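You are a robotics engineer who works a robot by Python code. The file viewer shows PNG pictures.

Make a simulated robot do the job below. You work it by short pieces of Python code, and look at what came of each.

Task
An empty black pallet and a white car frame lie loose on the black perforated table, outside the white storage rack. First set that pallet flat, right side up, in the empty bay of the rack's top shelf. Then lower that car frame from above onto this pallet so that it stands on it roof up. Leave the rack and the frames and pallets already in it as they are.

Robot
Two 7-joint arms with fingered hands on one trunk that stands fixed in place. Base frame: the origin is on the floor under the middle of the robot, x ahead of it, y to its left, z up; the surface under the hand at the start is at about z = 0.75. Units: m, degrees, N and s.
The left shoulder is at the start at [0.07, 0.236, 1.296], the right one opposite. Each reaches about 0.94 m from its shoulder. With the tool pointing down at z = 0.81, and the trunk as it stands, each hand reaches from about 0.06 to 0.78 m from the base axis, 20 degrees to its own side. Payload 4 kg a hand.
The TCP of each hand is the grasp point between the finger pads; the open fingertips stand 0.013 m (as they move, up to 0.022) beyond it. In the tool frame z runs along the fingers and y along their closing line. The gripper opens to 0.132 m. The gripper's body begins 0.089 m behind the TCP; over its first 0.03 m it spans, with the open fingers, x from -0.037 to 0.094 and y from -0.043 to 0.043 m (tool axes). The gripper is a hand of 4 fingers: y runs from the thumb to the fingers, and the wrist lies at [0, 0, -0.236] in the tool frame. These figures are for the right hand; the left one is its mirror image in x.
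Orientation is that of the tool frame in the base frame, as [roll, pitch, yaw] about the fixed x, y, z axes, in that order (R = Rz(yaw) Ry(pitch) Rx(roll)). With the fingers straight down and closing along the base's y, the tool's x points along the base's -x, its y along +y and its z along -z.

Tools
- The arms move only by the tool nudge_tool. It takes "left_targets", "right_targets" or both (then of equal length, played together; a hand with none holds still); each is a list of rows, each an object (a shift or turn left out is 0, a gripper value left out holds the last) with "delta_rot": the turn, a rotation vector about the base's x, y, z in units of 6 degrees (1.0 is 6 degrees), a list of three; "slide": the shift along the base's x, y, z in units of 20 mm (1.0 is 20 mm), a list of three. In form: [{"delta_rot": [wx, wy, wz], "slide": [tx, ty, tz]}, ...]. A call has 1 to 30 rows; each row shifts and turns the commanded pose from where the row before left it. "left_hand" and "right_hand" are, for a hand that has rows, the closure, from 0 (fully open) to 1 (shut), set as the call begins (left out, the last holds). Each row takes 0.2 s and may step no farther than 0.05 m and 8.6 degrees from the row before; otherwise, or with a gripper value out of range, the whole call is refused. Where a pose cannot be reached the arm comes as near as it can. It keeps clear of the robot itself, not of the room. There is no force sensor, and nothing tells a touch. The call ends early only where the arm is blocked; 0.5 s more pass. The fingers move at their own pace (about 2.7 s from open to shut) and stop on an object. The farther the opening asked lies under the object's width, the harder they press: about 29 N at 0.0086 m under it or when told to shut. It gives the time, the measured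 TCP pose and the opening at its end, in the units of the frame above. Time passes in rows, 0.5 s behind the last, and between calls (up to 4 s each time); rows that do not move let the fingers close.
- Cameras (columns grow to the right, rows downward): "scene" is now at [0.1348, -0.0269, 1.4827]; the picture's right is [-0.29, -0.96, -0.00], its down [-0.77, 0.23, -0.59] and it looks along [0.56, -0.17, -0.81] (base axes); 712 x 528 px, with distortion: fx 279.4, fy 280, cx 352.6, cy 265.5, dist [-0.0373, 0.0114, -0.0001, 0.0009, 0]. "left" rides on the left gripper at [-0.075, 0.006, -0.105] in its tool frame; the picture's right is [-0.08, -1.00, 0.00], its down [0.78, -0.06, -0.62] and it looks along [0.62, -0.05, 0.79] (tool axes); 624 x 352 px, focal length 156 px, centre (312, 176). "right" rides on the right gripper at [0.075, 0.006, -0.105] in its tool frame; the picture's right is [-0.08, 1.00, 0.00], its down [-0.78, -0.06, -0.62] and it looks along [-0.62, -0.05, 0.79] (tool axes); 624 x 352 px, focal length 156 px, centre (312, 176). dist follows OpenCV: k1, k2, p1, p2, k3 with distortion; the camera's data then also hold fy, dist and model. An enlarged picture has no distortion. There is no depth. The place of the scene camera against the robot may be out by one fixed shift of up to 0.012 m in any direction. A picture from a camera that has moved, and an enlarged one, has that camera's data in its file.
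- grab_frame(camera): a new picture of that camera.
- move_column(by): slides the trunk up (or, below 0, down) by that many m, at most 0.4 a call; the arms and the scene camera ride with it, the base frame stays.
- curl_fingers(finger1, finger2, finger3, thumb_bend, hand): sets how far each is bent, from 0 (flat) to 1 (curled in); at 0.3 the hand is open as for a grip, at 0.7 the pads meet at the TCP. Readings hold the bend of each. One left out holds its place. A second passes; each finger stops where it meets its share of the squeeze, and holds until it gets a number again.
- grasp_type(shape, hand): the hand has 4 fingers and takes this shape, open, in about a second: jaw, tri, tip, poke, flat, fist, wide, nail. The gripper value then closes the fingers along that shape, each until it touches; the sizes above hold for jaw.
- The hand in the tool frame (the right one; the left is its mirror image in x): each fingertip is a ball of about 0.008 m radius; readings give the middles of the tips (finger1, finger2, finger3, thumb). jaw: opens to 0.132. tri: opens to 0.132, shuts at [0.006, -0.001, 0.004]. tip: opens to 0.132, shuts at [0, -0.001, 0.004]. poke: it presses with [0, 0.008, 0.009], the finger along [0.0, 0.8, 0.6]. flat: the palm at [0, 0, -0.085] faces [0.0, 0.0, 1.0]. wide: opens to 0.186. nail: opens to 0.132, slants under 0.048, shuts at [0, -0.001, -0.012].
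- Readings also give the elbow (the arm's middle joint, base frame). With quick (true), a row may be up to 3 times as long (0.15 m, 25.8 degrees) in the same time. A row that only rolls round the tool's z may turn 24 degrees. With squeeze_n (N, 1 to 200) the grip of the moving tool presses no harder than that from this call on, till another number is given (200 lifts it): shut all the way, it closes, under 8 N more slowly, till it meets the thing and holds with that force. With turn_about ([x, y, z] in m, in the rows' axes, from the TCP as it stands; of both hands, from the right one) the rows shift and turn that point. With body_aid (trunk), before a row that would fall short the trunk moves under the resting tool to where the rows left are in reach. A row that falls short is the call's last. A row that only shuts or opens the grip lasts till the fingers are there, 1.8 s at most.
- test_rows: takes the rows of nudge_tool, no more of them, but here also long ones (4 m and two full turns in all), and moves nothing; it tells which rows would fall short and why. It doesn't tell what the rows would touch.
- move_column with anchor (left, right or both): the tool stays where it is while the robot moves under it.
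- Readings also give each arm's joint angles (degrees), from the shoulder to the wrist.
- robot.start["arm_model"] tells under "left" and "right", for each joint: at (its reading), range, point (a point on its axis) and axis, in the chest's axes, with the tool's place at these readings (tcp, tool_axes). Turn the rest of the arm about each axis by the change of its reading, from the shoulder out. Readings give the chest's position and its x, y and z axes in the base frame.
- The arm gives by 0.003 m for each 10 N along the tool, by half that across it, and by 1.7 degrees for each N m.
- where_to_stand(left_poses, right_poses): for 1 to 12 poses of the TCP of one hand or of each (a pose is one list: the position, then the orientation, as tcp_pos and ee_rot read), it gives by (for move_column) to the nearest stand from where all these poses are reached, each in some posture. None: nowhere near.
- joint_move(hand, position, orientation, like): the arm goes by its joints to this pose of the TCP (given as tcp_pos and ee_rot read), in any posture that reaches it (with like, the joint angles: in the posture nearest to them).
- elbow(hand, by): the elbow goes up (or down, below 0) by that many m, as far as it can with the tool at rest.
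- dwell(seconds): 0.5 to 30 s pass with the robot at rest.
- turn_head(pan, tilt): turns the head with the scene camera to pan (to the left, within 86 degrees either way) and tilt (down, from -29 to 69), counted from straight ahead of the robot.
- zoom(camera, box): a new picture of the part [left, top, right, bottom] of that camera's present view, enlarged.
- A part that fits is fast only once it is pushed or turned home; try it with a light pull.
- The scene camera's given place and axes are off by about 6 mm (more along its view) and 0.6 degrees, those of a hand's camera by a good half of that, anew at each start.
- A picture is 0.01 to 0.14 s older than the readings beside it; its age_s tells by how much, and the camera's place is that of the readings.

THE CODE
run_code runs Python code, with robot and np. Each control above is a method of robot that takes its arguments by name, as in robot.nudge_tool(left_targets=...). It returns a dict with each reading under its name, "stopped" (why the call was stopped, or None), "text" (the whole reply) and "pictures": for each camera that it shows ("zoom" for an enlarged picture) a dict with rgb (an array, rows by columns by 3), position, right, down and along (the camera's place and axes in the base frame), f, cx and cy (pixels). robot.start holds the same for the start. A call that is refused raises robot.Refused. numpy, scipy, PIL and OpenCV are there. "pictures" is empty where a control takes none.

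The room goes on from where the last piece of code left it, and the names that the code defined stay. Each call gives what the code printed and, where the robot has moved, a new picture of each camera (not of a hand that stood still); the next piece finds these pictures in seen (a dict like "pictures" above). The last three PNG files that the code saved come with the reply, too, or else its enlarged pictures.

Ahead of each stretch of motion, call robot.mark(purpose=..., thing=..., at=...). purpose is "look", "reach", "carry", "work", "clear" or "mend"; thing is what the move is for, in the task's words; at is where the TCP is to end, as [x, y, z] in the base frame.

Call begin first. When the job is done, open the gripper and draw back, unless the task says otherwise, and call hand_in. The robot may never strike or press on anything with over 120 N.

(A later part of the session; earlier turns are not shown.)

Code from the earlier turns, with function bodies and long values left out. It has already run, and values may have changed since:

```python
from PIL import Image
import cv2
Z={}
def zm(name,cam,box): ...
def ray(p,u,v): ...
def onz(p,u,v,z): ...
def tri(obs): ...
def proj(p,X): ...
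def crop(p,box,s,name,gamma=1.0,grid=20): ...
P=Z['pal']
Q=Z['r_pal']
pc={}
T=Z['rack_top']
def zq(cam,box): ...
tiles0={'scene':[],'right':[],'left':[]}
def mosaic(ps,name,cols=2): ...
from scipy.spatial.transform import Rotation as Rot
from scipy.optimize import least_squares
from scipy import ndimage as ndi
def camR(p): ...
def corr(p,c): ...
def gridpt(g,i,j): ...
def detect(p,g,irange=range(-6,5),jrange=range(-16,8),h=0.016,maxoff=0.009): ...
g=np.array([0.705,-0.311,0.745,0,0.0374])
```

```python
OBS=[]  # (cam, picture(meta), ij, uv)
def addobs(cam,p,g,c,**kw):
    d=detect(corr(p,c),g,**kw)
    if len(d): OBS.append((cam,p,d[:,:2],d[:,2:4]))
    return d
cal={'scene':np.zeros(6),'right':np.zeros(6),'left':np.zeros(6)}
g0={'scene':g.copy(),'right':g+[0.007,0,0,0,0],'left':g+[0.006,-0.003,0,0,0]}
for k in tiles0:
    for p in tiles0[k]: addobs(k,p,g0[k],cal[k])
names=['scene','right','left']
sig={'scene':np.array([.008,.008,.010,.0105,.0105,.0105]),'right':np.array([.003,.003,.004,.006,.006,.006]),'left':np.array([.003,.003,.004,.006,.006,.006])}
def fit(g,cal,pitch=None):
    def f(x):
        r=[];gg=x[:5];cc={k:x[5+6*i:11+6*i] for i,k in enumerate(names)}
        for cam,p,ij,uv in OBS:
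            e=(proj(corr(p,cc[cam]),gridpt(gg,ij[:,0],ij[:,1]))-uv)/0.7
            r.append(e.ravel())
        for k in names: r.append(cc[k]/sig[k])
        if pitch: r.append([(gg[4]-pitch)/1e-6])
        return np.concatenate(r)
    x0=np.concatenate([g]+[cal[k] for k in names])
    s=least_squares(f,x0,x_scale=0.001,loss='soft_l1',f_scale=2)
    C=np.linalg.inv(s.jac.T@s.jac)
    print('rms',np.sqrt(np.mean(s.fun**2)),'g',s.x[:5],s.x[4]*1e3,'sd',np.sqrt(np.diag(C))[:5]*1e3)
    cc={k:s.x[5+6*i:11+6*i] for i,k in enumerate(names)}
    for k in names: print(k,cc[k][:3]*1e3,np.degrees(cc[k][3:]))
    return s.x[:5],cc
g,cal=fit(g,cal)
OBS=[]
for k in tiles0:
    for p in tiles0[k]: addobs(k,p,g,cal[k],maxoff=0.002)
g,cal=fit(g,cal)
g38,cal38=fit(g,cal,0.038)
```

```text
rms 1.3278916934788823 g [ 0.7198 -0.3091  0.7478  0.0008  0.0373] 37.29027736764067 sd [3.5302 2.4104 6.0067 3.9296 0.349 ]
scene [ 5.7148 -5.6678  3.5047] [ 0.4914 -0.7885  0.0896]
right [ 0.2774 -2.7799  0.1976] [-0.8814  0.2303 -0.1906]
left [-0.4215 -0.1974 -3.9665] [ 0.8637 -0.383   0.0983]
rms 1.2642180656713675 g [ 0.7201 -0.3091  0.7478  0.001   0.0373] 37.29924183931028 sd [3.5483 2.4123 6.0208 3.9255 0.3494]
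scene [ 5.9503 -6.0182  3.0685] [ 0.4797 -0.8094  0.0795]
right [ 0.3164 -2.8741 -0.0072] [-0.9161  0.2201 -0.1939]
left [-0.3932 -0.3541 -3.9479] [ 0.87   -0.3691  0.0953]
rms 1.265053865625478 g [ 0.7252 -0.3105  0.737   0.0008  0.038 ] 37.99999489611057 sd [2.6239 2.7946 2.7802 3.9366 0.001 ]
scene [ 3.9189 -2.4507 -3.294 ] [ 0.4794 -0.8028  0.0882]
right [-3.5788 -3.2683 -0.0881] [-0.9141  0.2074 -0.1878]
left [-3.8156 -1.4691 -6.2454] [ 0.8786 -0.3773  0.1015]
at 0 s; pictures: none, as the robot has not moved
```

```python
def gridpt(g,i,j):
    x0,y0,z,yaw,pit,pj,rx,ry=g
    i=np.asarray(i,float);j=np.asarray(j,float)
    L=np.stack([pit*i,pj*j,0*i],-1)
    return L@Rot.from_rotvec([rx,ry,yaw]).as_matrix().T+np.array([x0,y0,z])
def fit(g,cal,pitch=None,tilt=0.02,show=False):
    n=8
    def f(x):
        r=[];gg=x[:n];cc={k:x[n+6*i:n+6+6*i] for i,k in enumerate(names)}
        for cam,p,ij,uv in OBS:
            e=(proj(corr(p,cc[cam]),gridpt(gg,ij[:,0],ij[:,1]))-uv)/0.7
            r.append(e.ravel())
        for k in names: r.append(cc[k]/sig[k])
        r.append(gg[6:8]/tilt)
        if pitch: r.append([(gg[4]-pitch)/1e-6])
        return np.concatenate(r)
    x0=np.concatenate([g]+[cal[k] for k in names])
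    s=least_squares(f,x0,x_scale=0.001,loss='soft_l1',f_scale=2)
    C=np.linalg.inv(s.jac.T@s.jac)
    print('rms',np.sqrt(np.mean(s.fun**2))*.7,'g',s.x[:3],'pitch',s.x[4:6]*1e3,'rot',np.degrees(s.x[[6,7,3]]),'sd',np.sqrt(np.diag(C))[:n]*1e3)
    cc={k:s.x[n+6*i:n+6+6*i] for i,k in enumerate(names)}
    for k in names: print(k,cc[k][:3]*1e3,np.degrees(cc[k][3:]))
    if show:
        for cam,p,ij,uv in OBS:
            e=(proj(corr(p,cc[cam]),gridpt(s.x[:n],ij[:,0],ij[:,1]))-uv)
            print(cam,len(e),e.mean(0),e.std(0))
    return s.x[:n],cc
g=np.r_[g,g[4],0,0]
g,cal=fit(g,cal,show=True)
```

```text
rms 0.16367948804803134 g [ 0.7075 -0.31    0.7489] pitch [36.6416 37.2764] rot [ 0.0289 -0.0396  0.1132] sd [4.0896 3.3213 6.0562 3.8779 0.3419 0.3474 3.8888 3.971 ]
scene [ 0.8126 -4.8899  5.764 ] [ 0.0668 -0.1563 -0.0248]
right [-0.5926 -0.4316 -1.9998] [ 0.1422  0.1725 -0.2716]
left [-0.8412 -0.6445  0.4104] [ 0.1628 -0.2055  0.223 ]
scene 72 [ 0.0419 -0.0069] [0.0986 0.0755]
scene 70 [-0.0135  0.0389] [0.1406 0.0727]
scene 40 [-0.1031 -0.0185] [0.0781 0.0344]
scene 41 [ 0.0423 -0.0116] [0.1938 0.0586]
scene 8 [ 0.0102 -0.1002] [0.0509 0.0393]
right 49 [-0.0634 -0.0352] [0.2788 0.1643]
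right 31 [-0.0243  0.0066] [0.1414 0.0609]
right 64 [ 0.068  -0.0409] [0.1409 0.1343]
right 10 [-0.0563  0.099 ] [0.1397 0.0569]
right 29 [0.0141 0.087 ] [0.2966 0.2133]
left 46 [-0.0083 -0.0244] [0.0927 0.1101]
left 36 [0.0166 0.0231] [0.0944 0.0925]
left 28 [0.0156 0.0002] [0.2844 0.1112]
left 20 [-0.042   0.0308] [0.4672 0.1117]
at 0 s; pictures: none, as the robot has not moved
```

```python
g,cal=fit(g,cal,tilt=0.002)
CAM={'rack':'scene','pal':'scene','car':'scene','rack_top':'scene','bay':'scene','l_rack':'left','r_rack':'right','r_car':'right','l_car':'left','r_pal':'right','r_top':'right'}
def C_(n): return corr(Z[n],cal[CAM[n]])
def T_(*obs): return tri([(C_(n),u,v) for n,u,v in obs])
for n,a,b in [('A',(195.5,151),(356,291)),('B',(134,244),(434,225)),('C',(473,371),(257,62)),('D',(525.5,271),(179,147))]:
    X,e=T_(('pal',*a),('r_pal',*b));pc[n]=X;print(n,X,e)
print(T_(('rack_top',288,476.5),('l_rack',244,309)))
print(T_(('rack_top',489.5,426.5),('r_top',504,62)))
print(T_(('rack_top',391.5,100),('r_top',299,322)))
def zn(name,cam,box):
    Z[name]=zq(cam,box);CAM[name]=cam;return Z[name]
zn('r_bay','right',[445,150,560,230])
zn('l_pal','left',[380,0,470,45])
zn('l_rack2','left',[262,55,362,125])
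zn('l_rack3','left',[262,0,362,65])
mosaic([Z['r_bay'],Z['l_pal'],Z['l_rack2'],Z['l_rack3']],'m1')
crop(Z['l_car'],(150,45,460,300),4,'lcar_c',1.2)
crop(Z['r_car'],(180,45,420,320),4,'rcar_c',1.2)
```

```text
rms 0.16373143829336842 g [ 0.7072 -0.3103  0.7488] pitch [36.6408 37.2754] rot [ 0.0062 -0.0082  0.1143] sd [3.4996 2.6199 5.982  3.8831 0.3418 0.3473 1.7857 1.7946]
scene [ 0.7597 -4.9798  5.7072] [ 0.0435 -0.1322 -0.0437]
right [-0.6053 -0.396  -2.1177] [ 0.1706  0.1535 -0.2877]
left [-0.8478 -0.6965  0.5191] [ 0.1312 -0.189   0.2346]
A [ 0.7849 -0.2625  0.756 ] [0.0001, 0.0001]
B [ 0.7385 -0.218   0.7552] [0.0001, 0.0001]
C [ 0.6243 -0.3379  0.7558] [0.0015, 0.0015]
D [ 0.6729 -0.3828  0.7542] [0.0, 0.0]
(array([0.4538, 0.0074, 1.0369]), [0.0004, 0.0004])
(array([ 0.4537, -0.067 ,  1.0376]), [0.0, 0.0])
(array([ 0.6372, -0.0664,  1.037 ]), [0.0003, 0.0003])
at 0 s; pictures: m1.png, lcar_c.png, rcar_c.png
```

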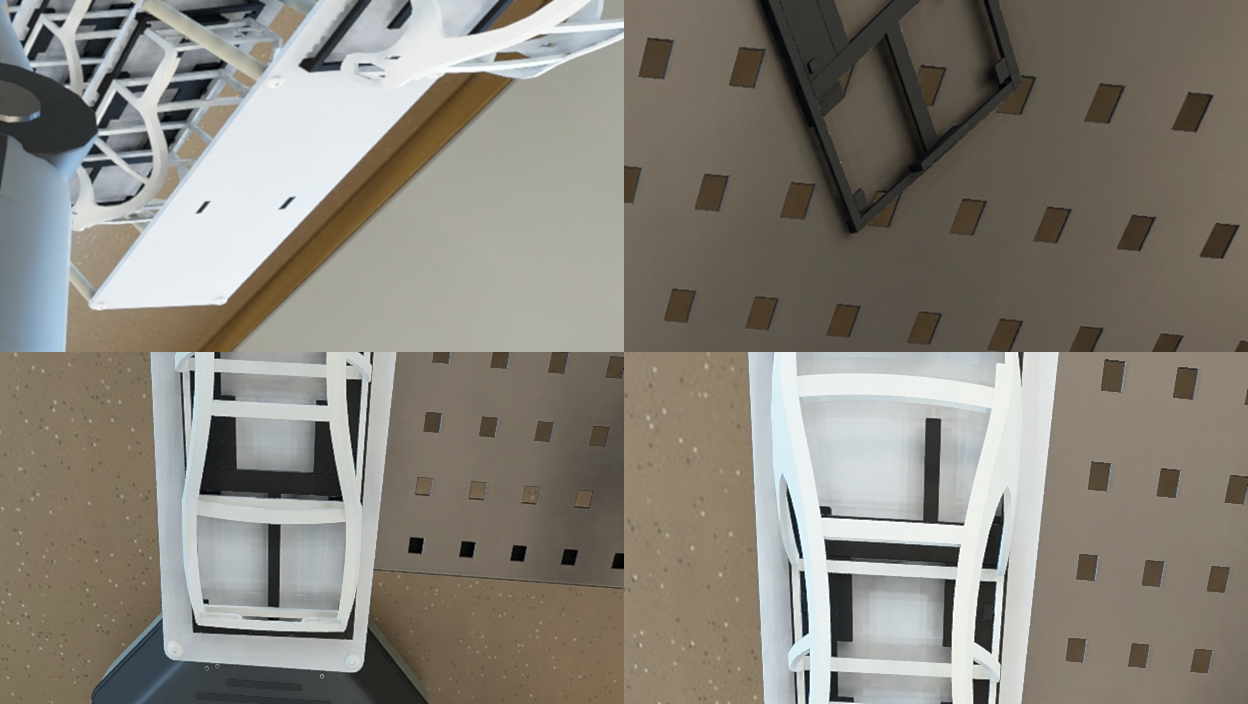

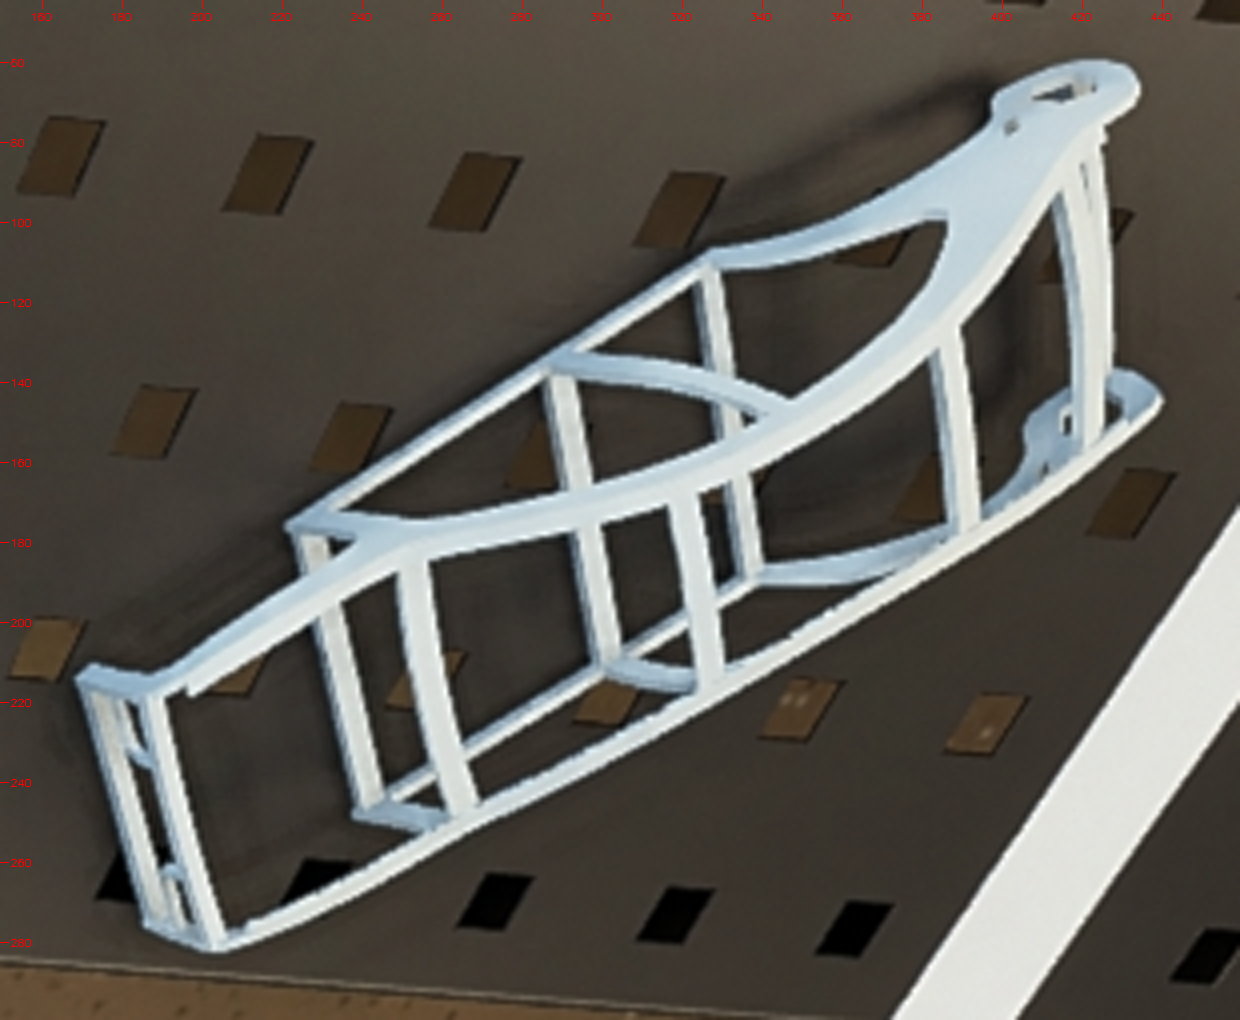

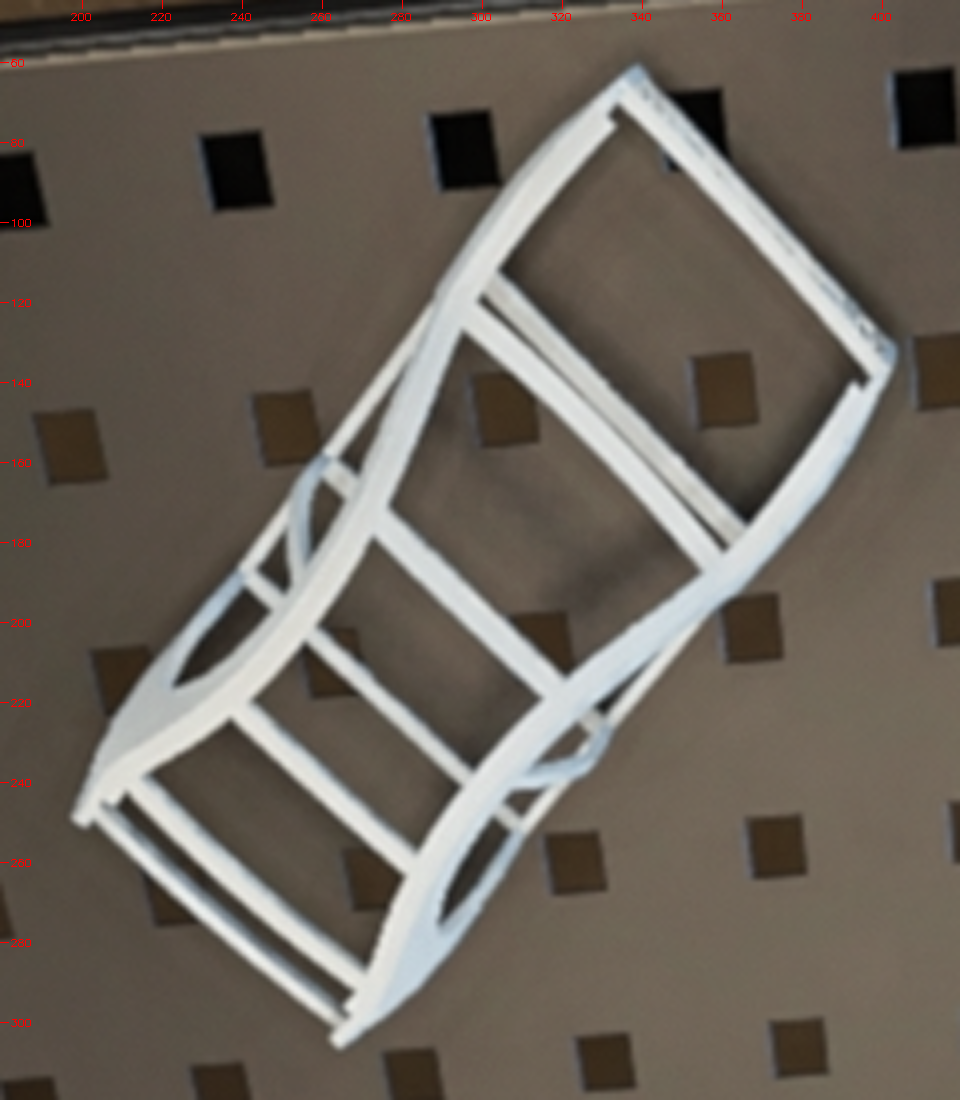

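```python
carobs={
'fbL':[('car',219.5,385),('l_car',168.5,214.5)],
'fbR':[('car',353,445),('l_car',185.5,276)],
'ftL':[('car',238,356),('l_car',187,219),('r_car',398,137)],
'ftR':[('car',371,415),('l_car',201,277),('r_car',336,68)],
'noL':[('car',249,346),('l_car',196.5,218),('r_car',392,139.5)],
'noR':[('car',371,403),('l_car',211,275.5),('r_car',333.5,76)],
'cwL':[('car',275,281),('l_car',252.5,184),('r_car',358,185)],
'cwR':[('car',402,336),('l_car',265,246),('r_car',298,123)],
'r1L':[('car',333,215),('l_car',320.5,169),('r_car',318,217)],
'r1R':[('car',419,253),('l_car',327.5,213),('r_car',275,175)],
'r2L':[('car',360,153),('l_car',386,130),('r_car',282,260)],
'r2R':[('car',443,190),('l_car',391.5,174),('r_car',239,221)],
'tpL':[('car',351,108),('r_car',264,306)],
'tpR':[('car',477,160),('r_car',199,250)],
'sfL':[('l_car',221,176),('car',241,315)],
'srL':[('l_car',326,107),('car',292,207),('r_car',310,252)],
'srR':[('l_car',339,188),('r_car',240,188)],
'bbL':[('l_car',288,135),('car',277,246),('r_car',331,228)],
'bbR':[('l_car',301,211),('r_car',261,159)],
'btL':[('l_car',346,146),('car',331,187),('r_car',307,240)],
}
cp={}
for k,o in carobs.items():
    cp[k],e=T_(*o); print(k,cp[k],e)
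mids=np.array([(cp[k+'L']+cp[k+'R'])/2 for k in ['fb','ft','no','cw','r1','r2','tp','sr','bb']])
u,s,vt=np.linalg.svd(mids[:,:2]-mids[:,:2].mean(0));ax=vt[0]*np.sign(vt[0][0]);print('yaw',np.degrees(np.arctan2(ax[1],ax[0])))
org=np.r_[mids[0,:2],g[2]]
Rc=np.array([[ax[0],ax[1],0],[-ax[1],ax[0],0],[0,0,1]])
for k in cp: print(k,np.round(Rc@(cp[k]-org)*1e3,1))
crop(Z['l_rack2'],(140,0,420,330),4,'a',1.3)
crop(Z['l_rack3'],(110,0,440,352),3,'b',1.3)
crop(Z['r_bay'],(70,0,480,330),3,'c',1.3)
```

```text
fbL [ 0.4832 -0.4679  0.7486] [0.0, 0.0]
fbR [ 0.4421 -0.5049  0.7485] [0.0003, 0.0003]
ftL [ 0.484  -0.4706  0.7676] [0.0004, 0.0006, 0.0004]
ftR [ 0.4448 -0.5061  0.7658] [0.0019, 0.0016, 0.0005]
noL [ 0.4851 -0.4746  0.7714] [0.0005, 0.0004, 0.0004]
noR [ 0.448  -0.5074  0.7711] [0.0004, 0.0002, 0.0003]
cwL [ 0.5091 -0.4996  0.7745] [0.0004, 0.0, 0.0004]
cwR [ 0.4708 -0.5336  0.7746] [0.0009, 0.0005, 0.0005]
r1L [ 0.5224 -0.5268  0.7928] [0.0002, 0.0, 0.0001]
r1R [ 0.4965 -0.5508  0.7911] [0.0007, 0.0005, 0.0005]
r2L [ 0.5472 -0.555   0.7933] [0.0005, 0.0004, 0.0004]
r2R [ 0.5223 -0.58    0.7894] [0.0, 0.0005, 0.0005]
tpL [ 0.5826 -0.579   0.7738] [0.0005, 0.0005]
tpR [ 0.5416 -0.6162  0.7728] [0.0001, 0.0001]
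sfL [ 0.5105 -0.4923  0.7503] [0.0004, 0.0004]
srL [ 0.5555 -0.5433  0.7484] [0.0006, 0.0007, 0.0007]
srR [ 0.5091 -0.5843  0.7497] [0.0001, 0.0001]
bbL [ 0.5385 -0.5252  0.7505] [0.0003, 0.0006, 0.0007]
bbR [ 0.4926 -0.566   0.7495] [0.0, 0.0]
btL [ 0.5365 -0.5364  0.7906] [0.0005, 0.0008, 0.0003]
yaw -48.193419436001385
fbL [-0.1 27.7 -0.2]
fbR [  0.1 -27.7  -0.2]
ftL [ 2.4 26.5 18.9]
ftR [  2.8 -26.4  17. ]
noL [ 6.2 24.6 22.6]
noR [  5.9 -25.   22.4]
cwL [40.8 25.8 25.7]
cwR [ 40.6 -25.4  25.8]
r1L [69.9 17.6 44.1]
r1R [ 70.5 -17.7  42.3]
r2L [107.5  17.3  44.5]
r2R [109.6 -17.9  40.7]
tpL [149.   27.7  25. ]
tpR [149.4 -27.7  24. ]
sfL [36.3 31.7  1.6]
srL [104.3  31.2  -0.4]
srR [103.9 -30.6   0.9]
bbL [79.5 30.6  1.7]
bbR [ 79.3 -30.7   0.7]
btL [86.5 21.8 41.8]
at 0 s; pictures: a.png, b.png, c.png
```

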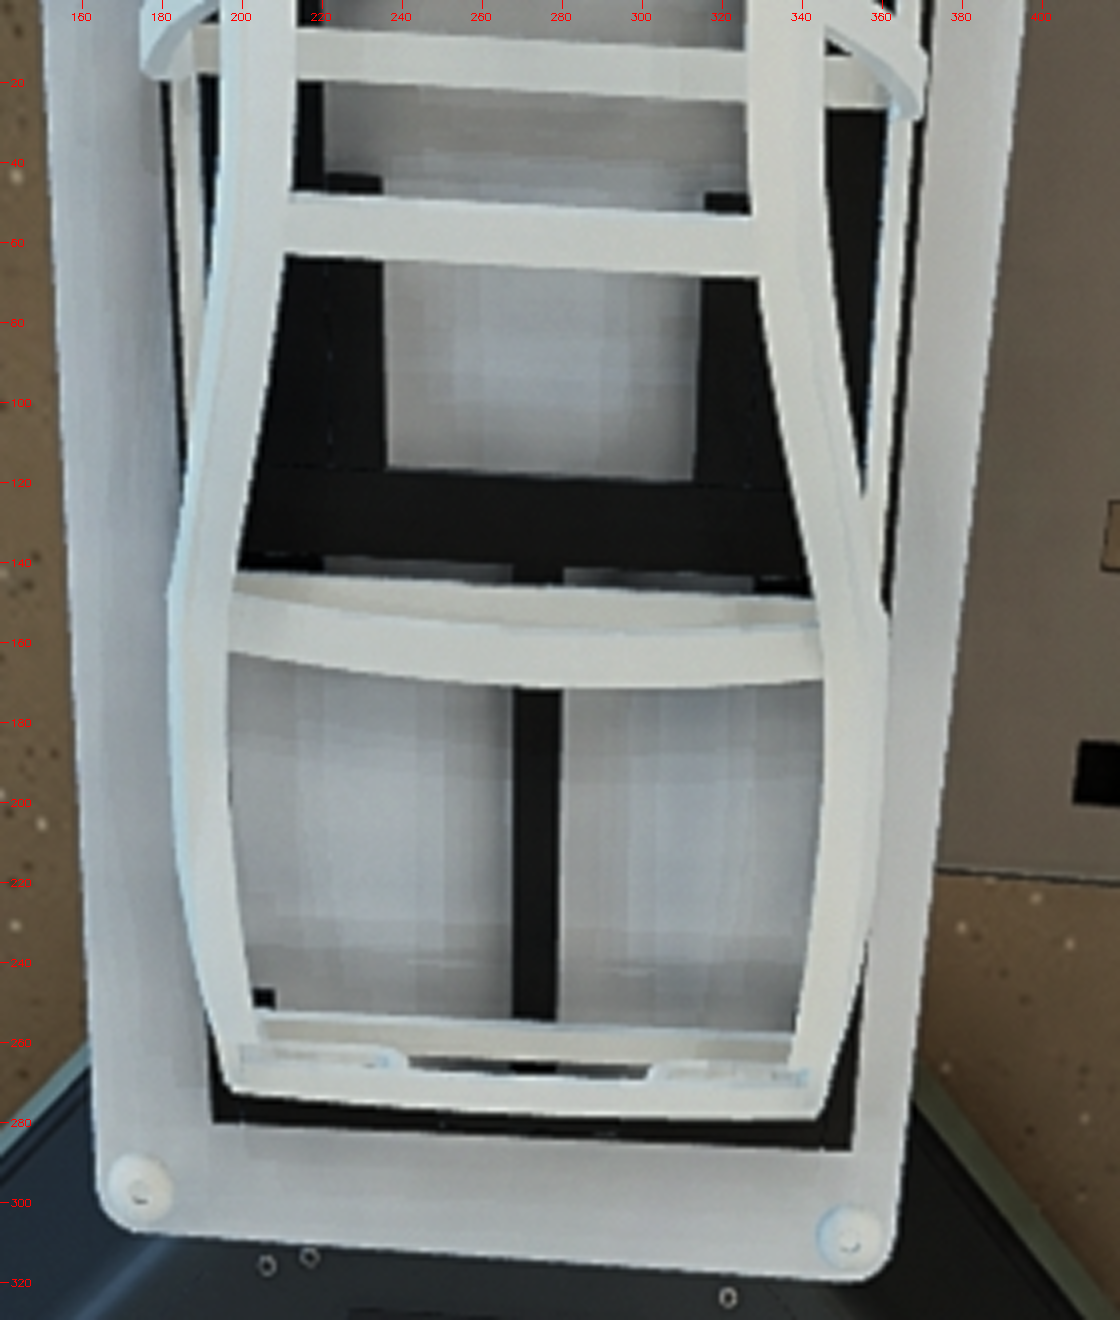

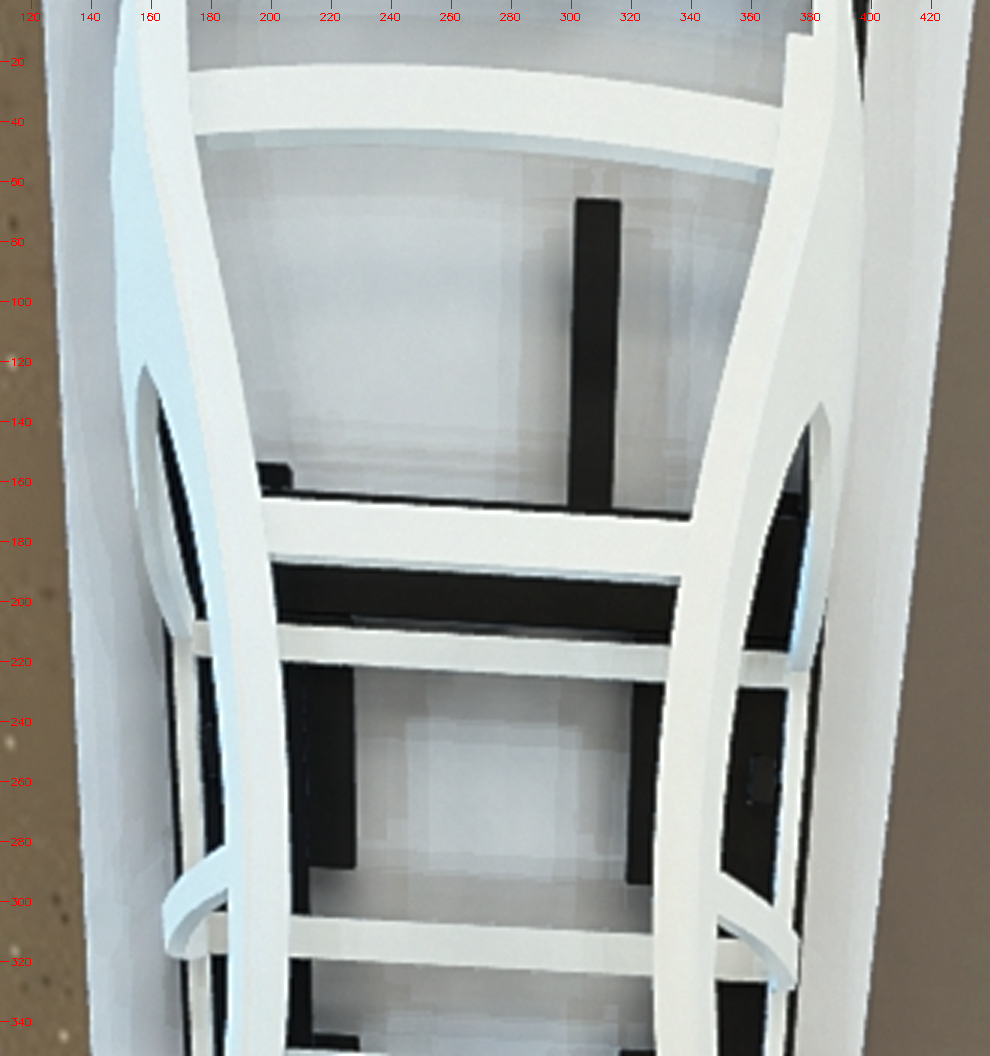

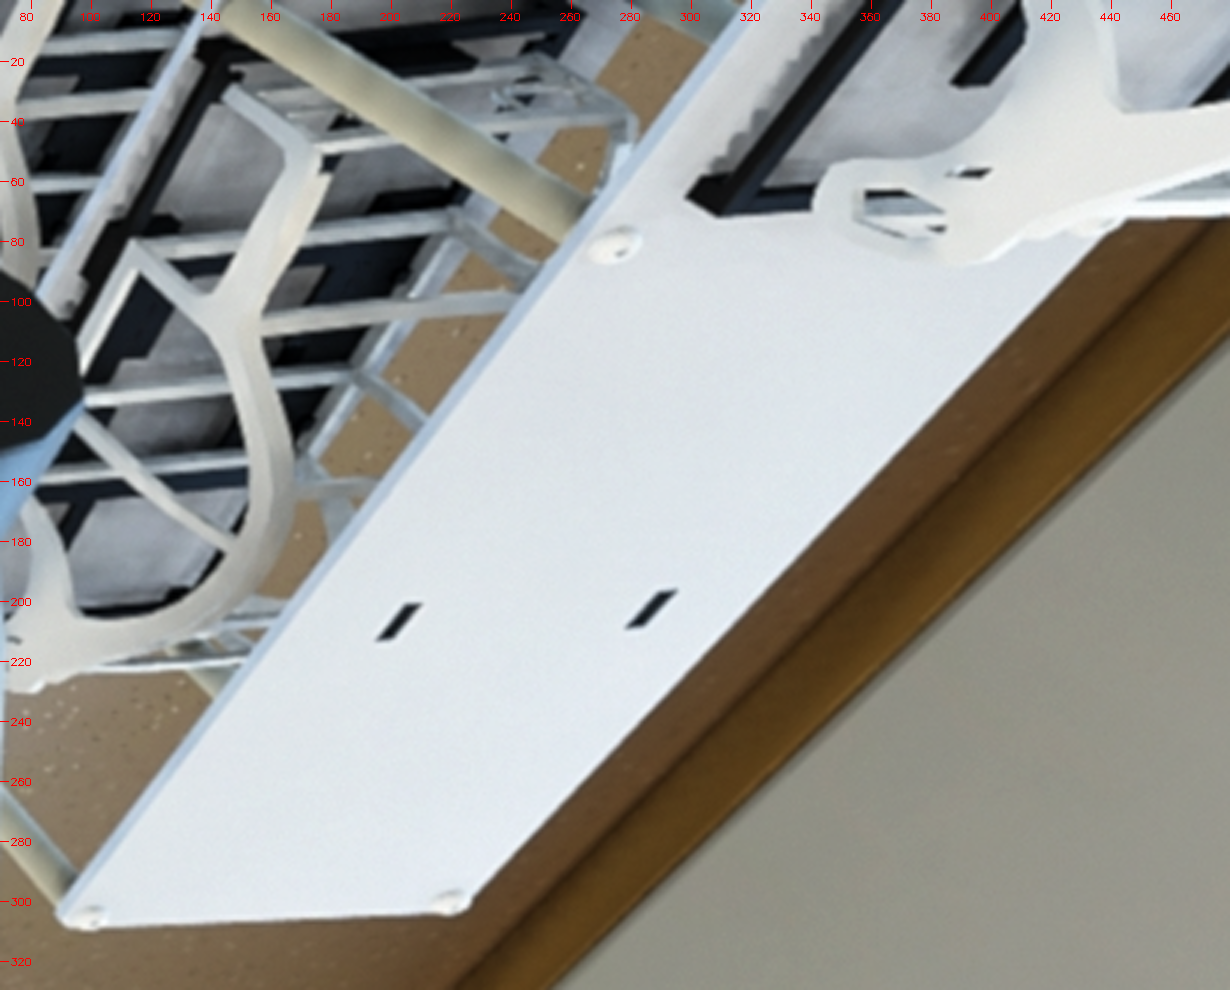

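```python
print('far screws',T_(('bay',166.5,88),('r_bay',221,298.5)),T_(('bay',387.5,49.5),('r_bay',101,304)))
print('mid screws',T_(('bay',489.5,395),('r_bay',278.5,80.5)), onz(C_('bay'),236,446,1.037))
print('slots',T_(('bay',242.5,250),('r_bay',287,202.5)),T_(('bay',387,223),('r_bay',203,207)))
print('near screws',T_(('rack_top',288,476.5),('l_rack2',174.5,298.5)),T_(('rack_top',489.5,426.5),('l_rack2',352,309.5)))
print('ref pallet near top corners',T_(('rack_top',307,446),('l_rack2',192.7,280)),T_(('rack_top',479.5,400),('l_rack2',352.7,287)))
print('ref pallet far R top',onz(C_('r_bay'),310,72,1.0405),onz(C_('r_bay'),298,65,1.034))
print('stub end',T_(('rack_top',339,154),('l_rack3',309,66)))
print('ref r1L',T_(('rack_top',283,204),('l_rack2',211.5,56)),'r1R',T_(('rack_top',379,181.5),('l_rack2',328.5,61)))
print('ref cwL',T_(('rack_top',285,296),('l_rack2',197,156)),'cwR',T_(('rack_top',424,263),('l_rack2',345.5,163)))
print('ref fbL',T_(('rack_top',315,424),('l_rack2',200,262)))
print('ref midbar L',T_(('rack_top',284,263),('l_rack2',213.5,24)),T_(('rack_top',406,233),('l_rack2',326.5,28.5)))
print('ref rearbar L',T_(('rack_top',283,220),('l_rack3',203,214)),T_(('rack_top',387,196),('l_rack3',333,221)))
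# loose pallet in own frame
zt=0.7555
pp={k:onz(C_('pal'),*v,zt) for k,v in dict(A=(195.5,151),B=(134,244),C=(474,372),D=(525.5,271)).items()}
pcen=np.mean(list(pp.values()),0);pax=(pp['A']+pp['B']-pp['C']-pp['D']);pax/=np.linalg.norm(pax);pyaw=np.degrees(np.arctan2(pax[1],pax[0]))
Rp=np.array([pax,[-pax[1],pax[0],0],[0,0,1]])
print(pcen,pyaw)
for k,v in pp.items(): print(k,Rp@(v-pcen)*1e3)
for k,v in dict(peg1=(313,203),peg2=(395,233),peg3=(263.5,285),peg4=(347.5,316.5),stub=(216.5,200.5),xb1=(276,185),xb1b=(293,191),xb2=(405,232),xb2b=(419,237.5),pad1=(494,272),pad1b=(508,277),tabN_base=(484,333),tabN_base2=(488,332),tabF_base=(163,208),blk_a=(215,278),blk_b=(254,292),blk_c=(277,301),blk_d=(323,318),blk_e=(349,328),blk_f=(381,339),notch1=(323,222),notch2=(350,232)).items():
    print(k,np.round(Rp@(onz(C_('pal'),*v,zt)-pcen)*1e3,1))
print('foot bottoms',Rp@(onz(C_('pal'),471,382,g[2])-pcen)*1e3,Rp@(onz(C_('pal'),134,252,g[2])-pcen)*1e3)
print('tab tops',Rp@(T_(('pal',167,186),('r_pal',396,263))[0]-pcen)*1e3,Rp@(T_(('pal',493,307),('r_pal',223,112))[0]-pcen)*1e3)
crop(Z['r_pal'],(165,50,450,305),4,'a',0.5)
crop(Z['l_pal'],(120,0,420,250),4,'b',0.5)
```

```text
far screws (array([0.8161, 0.0084, 1.0365]), [0.0002, 0.0002]) (array([ 0.8162, -0.0665,  1.0365]), [0.0002, 0.0002])
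mid screws (array([ 0.6371, -0.0664,  1.037 ]), [0.0003, 0.0003]) [0.6369 0.0081 1.037 ]
slots (array([ 0.7275, -0.005 ,  1.0352]), [0.0006, 0.0006]) (array([ 0.7277, -0.0508,  1.0352]), [0.0007, 0.0007])
near screws (array([0.4534, 0.0076, 1.0374]), [0.0002, 0.0002]) (array([ 0.4541, -0.067 ,  1.0371]), [0.0, 0.0])
ref pallet near top corners (array([ 0.4623, -0.0009,  1.0408]), [0.0002, 0.0002]) (array([ 0.4642, -0.066 ,  1.0409]), [0.0001, 0.0001])
ref pallet far R top [ 0.6305 -0.059   1.0405] [ 0.6308 -0.0584  1.034 ]
stub end (array([ 0.606 , -0.0384,  1.0419]), [0.0001, 0.0001])
ref r1L (array([ 0.5404, -0.0133,  1.0851]), [0.0002, 0.0002]) r1R (array([ 0.5417, -0.0491,  1.085 ]), [0.0002, 0.0002])
ref cwL (array([ 0.511 , -0.0063,  1.0682]), [0.0003, 0.0003]) cwR (array([ 0.5124, -0.0579,  1.0678]), [0.0004, 0.0004])
ref fbL (array([ 0.4699, -0.0048,  1.0426]), [0.0008, 0.0008])
ref midbar L (array([ 0.5472, -0.0086,  1.0465]), [0.0017, 0.0017]) (array([ 0.5484, -0.0522,  1.0475]), [0.0039, 0.0039])
ref rearbar L (array([ 0.573 , -0.0097,  1.044 ]), [0.0003, 0.0003]) (array([ 0.5741, -0.0504,  1.0439]), [0.0025, 0.0025])
[ 0.7053 -0.3002  0.7555] 46.64779021250677
A [ 82.1065 -32.3564   0.    ]
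B [82.5154 32.3564 -0.    ]
C [-82.147   32.0493  -0.    ]
D [-82.4749 -32.0493   0.    ]
peg1 [ 19.5 -27.   -0. ]
peg2 [-21.3 -26.8  -0. ]
peg3 [19.8 28.1 -0. ]
peg4 [-20.9  28.   -0. ]
stub [60.1 -8.5 -0. ]
xb1 [ 39.4 -29.6  -0. ]
xb1b [ 30.8 -29.7   0. ]
xb2 [-25.2 -29.4  -0. ]
xb2b [-32.1 -29.2  -0. ]
pad1 [-70.  -25.2  -0. ]
pad1b [-76.6 -25.2  -0. ]
tabN_base [-78.4   9.8   0. ]
tabN_base2 [-79.8   8.5  -0. ]
tabF_base [80.2  6.8 -0. ]
blk_a [41.  34.1 -0. ]
blk_b [22.  33.7 -0. ]
blk_c [10.6 33.9 -0. ]
blk_d [-11.5  33.7  -0. ]
blk_e [-24.1  33.8  -0. ]
blk_f [-39.   33.2   0. ]
notch1 [ 10.8 -18.3  -0. ]
notch2 [ -2.7 -18.2  -0. ]
foot bottoms [-81.9332  32.5701  -6.7287] [82.91   31.4612 -6.7287]
tab tops [81.3382  0.0384  7.2723] [-79.1059   0.4664   6.3866]
at 0 s; pictures: a.png, b.png
```

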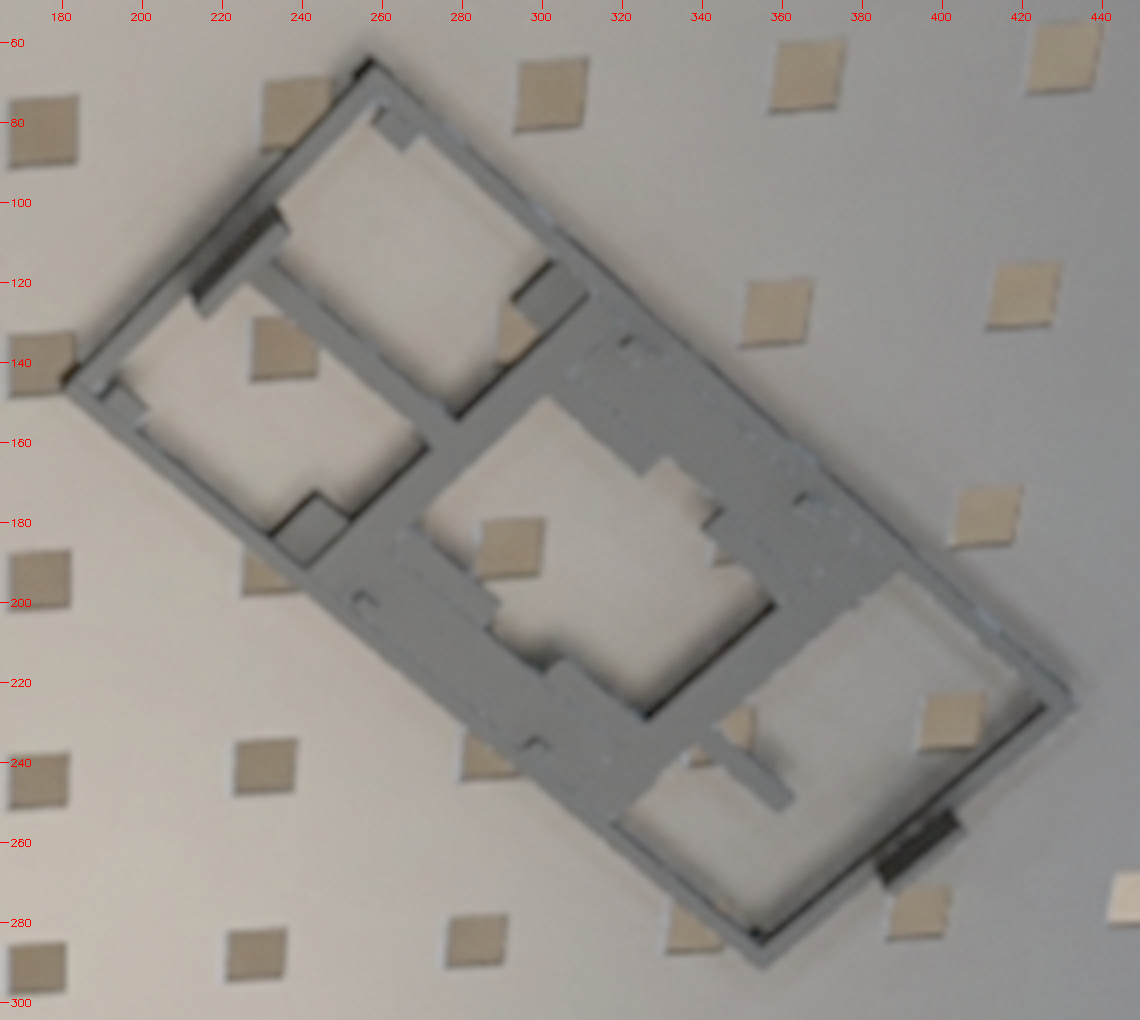

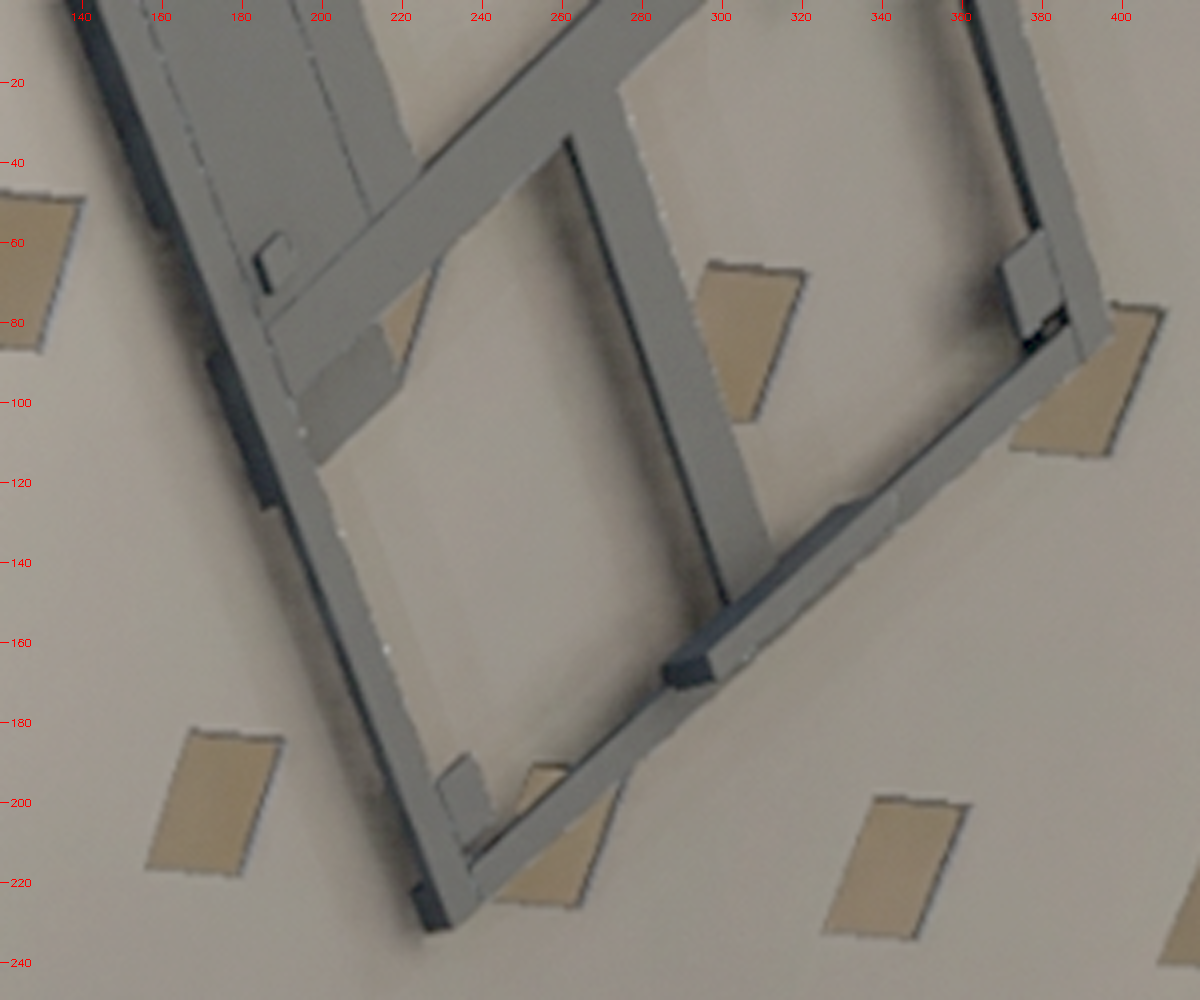

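```python
poses=[[0.7053,-0.3002,0.771,180,0,-133.35],[0.7053,-0.3002,0.85,180,0,-133.35],[0.727,-0.029,1.057,180,0,180],[0.727,-0.029,1.12,180,0,180],[0.5213,-0.552,0.804,180,0,131.8],[0.740,-0.029,1.096,180,0,180],[0.740,-0.029,1.15,180,0,180]]
for p in poses:
    r=robot.where_to_stand(right_poses=[p]);print(p,r['text'])
print(robot.where_to_stand(right_poses=poses)['text'])
for p in poses[2:4]+poses[5:]:
    r=robot.where_to_stand(left_poses=[p]);print('L',p,r['text'])
```

```text
[0.7053, -0.3002, 0.771, 180, 0, -133.35] by: -0.3
[0.7053, -0.3002, 0.85, 180, 0, -133.35] by: -0.2
[0.727, -0.029, 1.057, 180, 0, 180] by: None
[0.727, -0.029, 1.12, 180, 0, 180] by: None
[0.5213, -0.552, 0.804, 180, 0, 131.8] by: -0.1
[0.74, -0.029, 1.096, 180, 0, 180] by: None
[0.74, -0.029, 1.15, 180, 0, 180] by: None
by: None
L [0.727, -0.029, 1.057, 180, 0, 180] by: None
L [0.727, -0.029, 1.12, 180, 0, 180] by: None
L [0.74, -0.029, 1.096, 180, 0, 180] by: None
L [0.74, -0.029, 1.15, 180, 0, 180] by: None
at 0 s; pictures: scene
```

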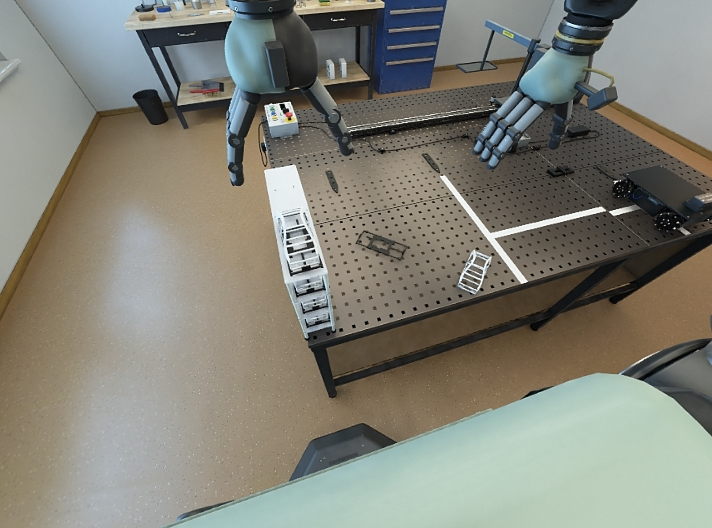

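```python
AM=robot.start['arm_model']
CH0=np.array(robot.start['chest position']);CHR=np.array(robot.start['chest axes'])
print(CHR)
def fk(side,q,dz=0,full=False):
    m=AM[side];R=np.eye(3);t=np.zeros(3);pts=[]
    for k in range(7):
        a=np.array(m['axis'][k]);a=a/np.linalg.norm(a);p=np.array(m['point'][k])
        pts.append(R@p+t)
        Rk=Rot.from_rotvec(a*np.radians(q[k]-m['at'][k])).as_matrix()
        t=R@(p-Rk@p)+t;R=R@Rk
    P=R@np.array(m['tcp'])+t;Rt=R@np.array(m['tool_axes']).T
    P=CHR.T@P+CH0+[0,0,dz];Rt=CHR.T@Rt
    if full: return P,Rt,np.array([CHR.T@x+CH0+[0,0,dz] for x in pts])
    return P,Rt
print(fk('right',AM['right']['at'],full=True))
def E(e): return Rot.from_euler('xyz',e,degrees=True).as_matrix()
def toE(R): return Rot.from_matrix(R).as_euler('xyz',degrees=True)
def ik(side,P,R,q0,dz=0,w=1e-4):
    lo,hi=np.array(AM[side]['range']).T
    def f(q):
        p,r=fk(side,q,dz)
        return np.r_[(p-P),0.3*Rot.from_matrix(r@R.T).as_rotvec(),w*np.radians(q-q0)]
    s=least_squares(f,np.clip(q0,lo+1e-3,hi-1e-3),bounds=(lo,hi))
    return s.x,np.linalg.norm(s.fun[:6])
for q4 in [2,10,20,30,40,50,60]:
    q=np.array(AM['right']['at']);q[3]=q4
    pts=fk('right',q,full=True)[2];print(q4,np.linalg.norm(pts[5]-pts[1]))
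def ori(psi,lean=0,roll=0):
    # lean>0: fingers point forward (along the object's axis)
    return Rot.from_euler('z',psi,degrees=True).as_matrix()@Rot.from_euler('y',-lean,degrees=True).as_matrix()@Rot.from_euler('x',roll,degrees=True).as_matrix()@E([180,0,180])
for lean in [0,5,10,15,20,30]:
    for P in [[0.727,-0.029,1.057],[0.70,-0.029,1.057],[0.74,-0.029,1.096]]:
        q,e=ik('right',np.array(P),ori(0,lean),np.array(AM['right']['at']))
        print(lean,P,np.round(q),round(e,4),robot.where_to_stand(right_poses=[list(P)+list(toE(ori(0,lean)))])['text'])
```

```text
[[ 1.     -0.0004 -0.0031]
 [ 0.0004  1.      0.0017]
 [ 0.0031 -0.0017  1.    ]]
(array([ 0.4873, -0.4518,  1.2105]), array([[-1.    ,  0.0009,  0.0022],
       [ 0.0009,  1.    , -0.0006],
       [-0.0022, -0.0005, -1.    ]]), array([[ 0.0706, -0.1628,  1.2953],
       [ 0.0706, -0.2361,  1.2953],
       [ 0.0957, -0.3015,  1.3725],
       [ 0.1848, -0.4485,  1.5473],
       [ 0.4591, -0.4023,  1.5013],
       [ 0.4867, -0.4517,  1.4468],
       [ 0.4868, -0.4517,  1.3918]]))
2 0.6604489145084939
10 0.6624244196975242
20 0.6604274629174328
30 0.6534846120885354
40 0.641651302058466
50 0.6250222876567156
60 0.603731349987327
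0 [0.727, -0.029, 1.057] [-66. 147.  65.  93. -56.  15.  64.] 0.1707 by: None
0 [0.7, -0.029, 1.057] [-66. 147.  66.  95. -58.  15.  66.] 0.1571 by: 0.0
0 [0.74, -0.029, 1.096] [-66. 147.  70.  90. -60.  16.  62.] 0.1745 by: None
5 [0.727, -0.029, 1.057] [-66. 147.  65.  94. -55.  11.  64.] 0.1597 by: 0.0
5 [0.7, -0.029, 1.057] [-66. 147.  66.  96. -57.  11.  66.] 0.1465 by: 0.0
5 [0.74, -0.029, 1.096] [-66. 147.  70.  91. -59.  12.  62.] 0.1629 by: None
10 [0.727, -0.029, 1.057] [-66. 147.  65.  95. -53.   7.  64.] 0.1494 by: 0.0
10 [0.7, -0.029, 1.057] [-66. 147.  66.  98. -55.   7.  66.] 0.1366 by: 0.0
10 [0.74, -0.029, 1.096] [-66. 147.  69.  93. -57.   8.  62.] 0.1518 by: 0.1
15 [0.727, -0.029, 1.057] [-66. 147.  65.  97. -52.   3.  64.] 0.1398 by: 0.0
15 [0.7, -0.029, 1.057] [-66. 147.  66.  99. -54.   3.  66.] 0.1275 by: 0.0
15 [0.74, -0.029, 1.096] [-66. 147.  69.  94. -56.   4.  62.] 0.1415 by: 0.0
20 [0.727, -0.029, 1.057] [-66. 147.  64.  98. -51.  -1.  64.] 0.1311 by: 0.0
20 [0.7, -0.029, 1.057] [-66. 147.  66. 101. -53.  -2.  67.] 0.1193 by: 0.0
20 [0.74, -0.029, 1.096] [-66. 147.  69.  96. -54.   0.  63.] 0.1319 by: 0.0
30 [0.727, -0.029, 1.057] [-66. 147.  63. 102. -47. -10.  64.] 0.1167 by: 0.0
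30 [0.7, -0.029, 1.057] [-66. 147.  64. 104. -50. -11.  67.] 0.1061 by: 0.0
30 [0.74, -0.029, 1.096] [-66. 147.  67.  99. -51.  -9.  63.] 0.1155 by: 0.0
at 0 s; pictures: scene
```

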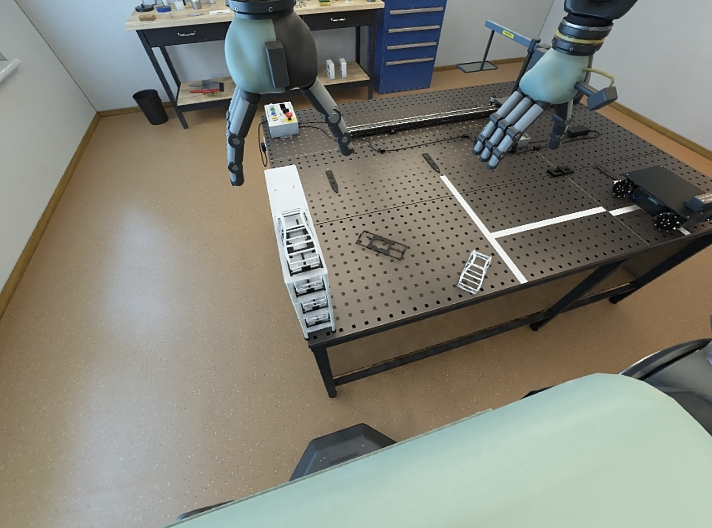

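```python
rng=np.random.default_rng(0)
def iks(side,P,R,dz=0,n=25):
    lo,hi=np.array(AM[side]['range']).T;out=[]
    for _ in range(n):
        q0=lo+(hi-lo)*rng.uniform(.1,.9,7)
        q,e=ik(side,np.array(P),R,q0,dz)
        if e<1e-3:
            out.append((np.min(np.minimum(q-lo,hi-q)[[0,1,2,4,5,6]]),q,fk(side,q,dz,True)[2][3]))
    out.sort(key=lambda t:-t[0]);return out
for nm,P,R,dz in [('place',[0.685,-0.029,1.057],ori(0),0),('pick',[0.676,-0.331,0.771],ori(46.65),-0.15),('carpick',[0.505,-0.534,0.80],ori(-48.2,20),0),('carpick',[0.505,-0.534,0.80],ori(-48.2,20),-0.1),('carplace',[0.716,-0.029,1.09],ori(0,20),0)]:
    print(nm,dz)
    for m,q,el in iks('right',P,R,dz)[:6]: print('  ',round(m),np.round(q),el)
```

```text
place 0
   7 [ 106.  -15. -140.   31.  -73.   54.   47.] [ 0.3945 -0.1258  1.363 ]
   0 [ 113.  -12. -147.   46.  -53.   57.   67.] [ 0.3902 -0.1455  1.4018]
   0 [  82.  -23.  -24.   12.   80. -111. -144.] [ 0.3864 -0.0889  1.2786]
   0 [ 113.  -12. -147.   46.  -53.   57.   67.] [ 0.3901 -0.1455  1.4019]
   0 [ 113.  -12. -147.   46.  -53.   57.   67.] [ 0.3901 -0.1455  1.4019]
pick -0.15
   17 [  98.   24. -130.   51.  -64.   28.  -16.] [ 0.3971 -0.3563  1.17  ]
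   11 [ 100.   23. -136.   54.  -59.   32.  -11.] [ 0.3972 -0.3534  1.1807]
   6 [  90.   26. -107.   42.  -78.   13.  -29.] [ 0.3968 -0.3591  1.1343]
   6 [  44.    7.    4.   65.    6. -109. -150.] [ 0.3314 -0.2793  0.9178]
   4 [  47.    3.   21.   60.  -40. -111. -116.] [ 0.3449 -0.2667  0.932 ]
   2 [ 87.  25. -98.  39. -82.   5. -33.] [ 0.3967 -0.3577  1.1222]
carpick 0
   30 [  82.   68. -117.   91.  -49.  -22.   69.] [ 0.2213 -0.5486  1.2594]
   30 [  7.  15.  31.  92. -41. -85. -33.] [ 0.1376 -0.3398  0.9691]
   29 [  6.  14.  31.  93. -33. -86. -40.] [ 0.1352 -0.3335  0.9667]
   29 [ 61.  70. -89.  90. -55. -27.  62.] [ 0.1991 -0.5528  1.2254]
   29 [ 60.  70. -87.  90. -55. -28.  62.] [ 0.1979 -0.5528  1.2233]
   29 [  6.  11.  24.  94.  11. -86. -77.] [ 0.1355 -0.3138  0.9615]
carpick -0.1
   17 [  86.   75. -103.   99.  -67.  -22.   70.] [ 0.1874 -0.5644  1.1804]
   17 [  84.   75. -101.   99.  -67.  -23.   70.] [ 0.1866 -0.5646  1.178 ]
   14 [  11.   12.   29.  105.   -5. -101.  -67.] [ 0.1608 -0.3249  0.8703]
   13 [ 69.  76. -82.  98. -71. -26.  68.] [ 0.1807 -0.5649  1.1576]
   12 [   9.   22.   13.  103.   40. -103.  -94.] [ 0.1501 -0.3743  0.8851]
   12 [ 65.  75. -77.  98. -72. -26.  67.] [ 0.1793 -0.5647  1.1521]
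carplace 0
   13 [ 120.   -2. -134.   67.  -51.   25.   74.] [ 0.381  -0.2011  1.4506]
   7 [ 105.    4. -102.   57.  -77.    3.   54.] [ 0.409  -0.2289  1.3798]
   6 [  53.  -12.  -18.   74.    2. -109.  -70.] [ 0.3599 -0.156   1.1178]
   6 [  53.  -13.  -16.   74.   -4. -109.  -66.] [ 0.3587 -0.1523  1.1174]
   6 [  54.  -11.  -20.   74.    7. -109.  -74.] [ 0.3612 -0.1587  1.1187]
   5 [  53.  -15.  -10.   73.  -20. -110.  -55.] [ 0.3574 -0.1431  1.1199]
at 0 s; pictures: none, as the robot has not moved
```

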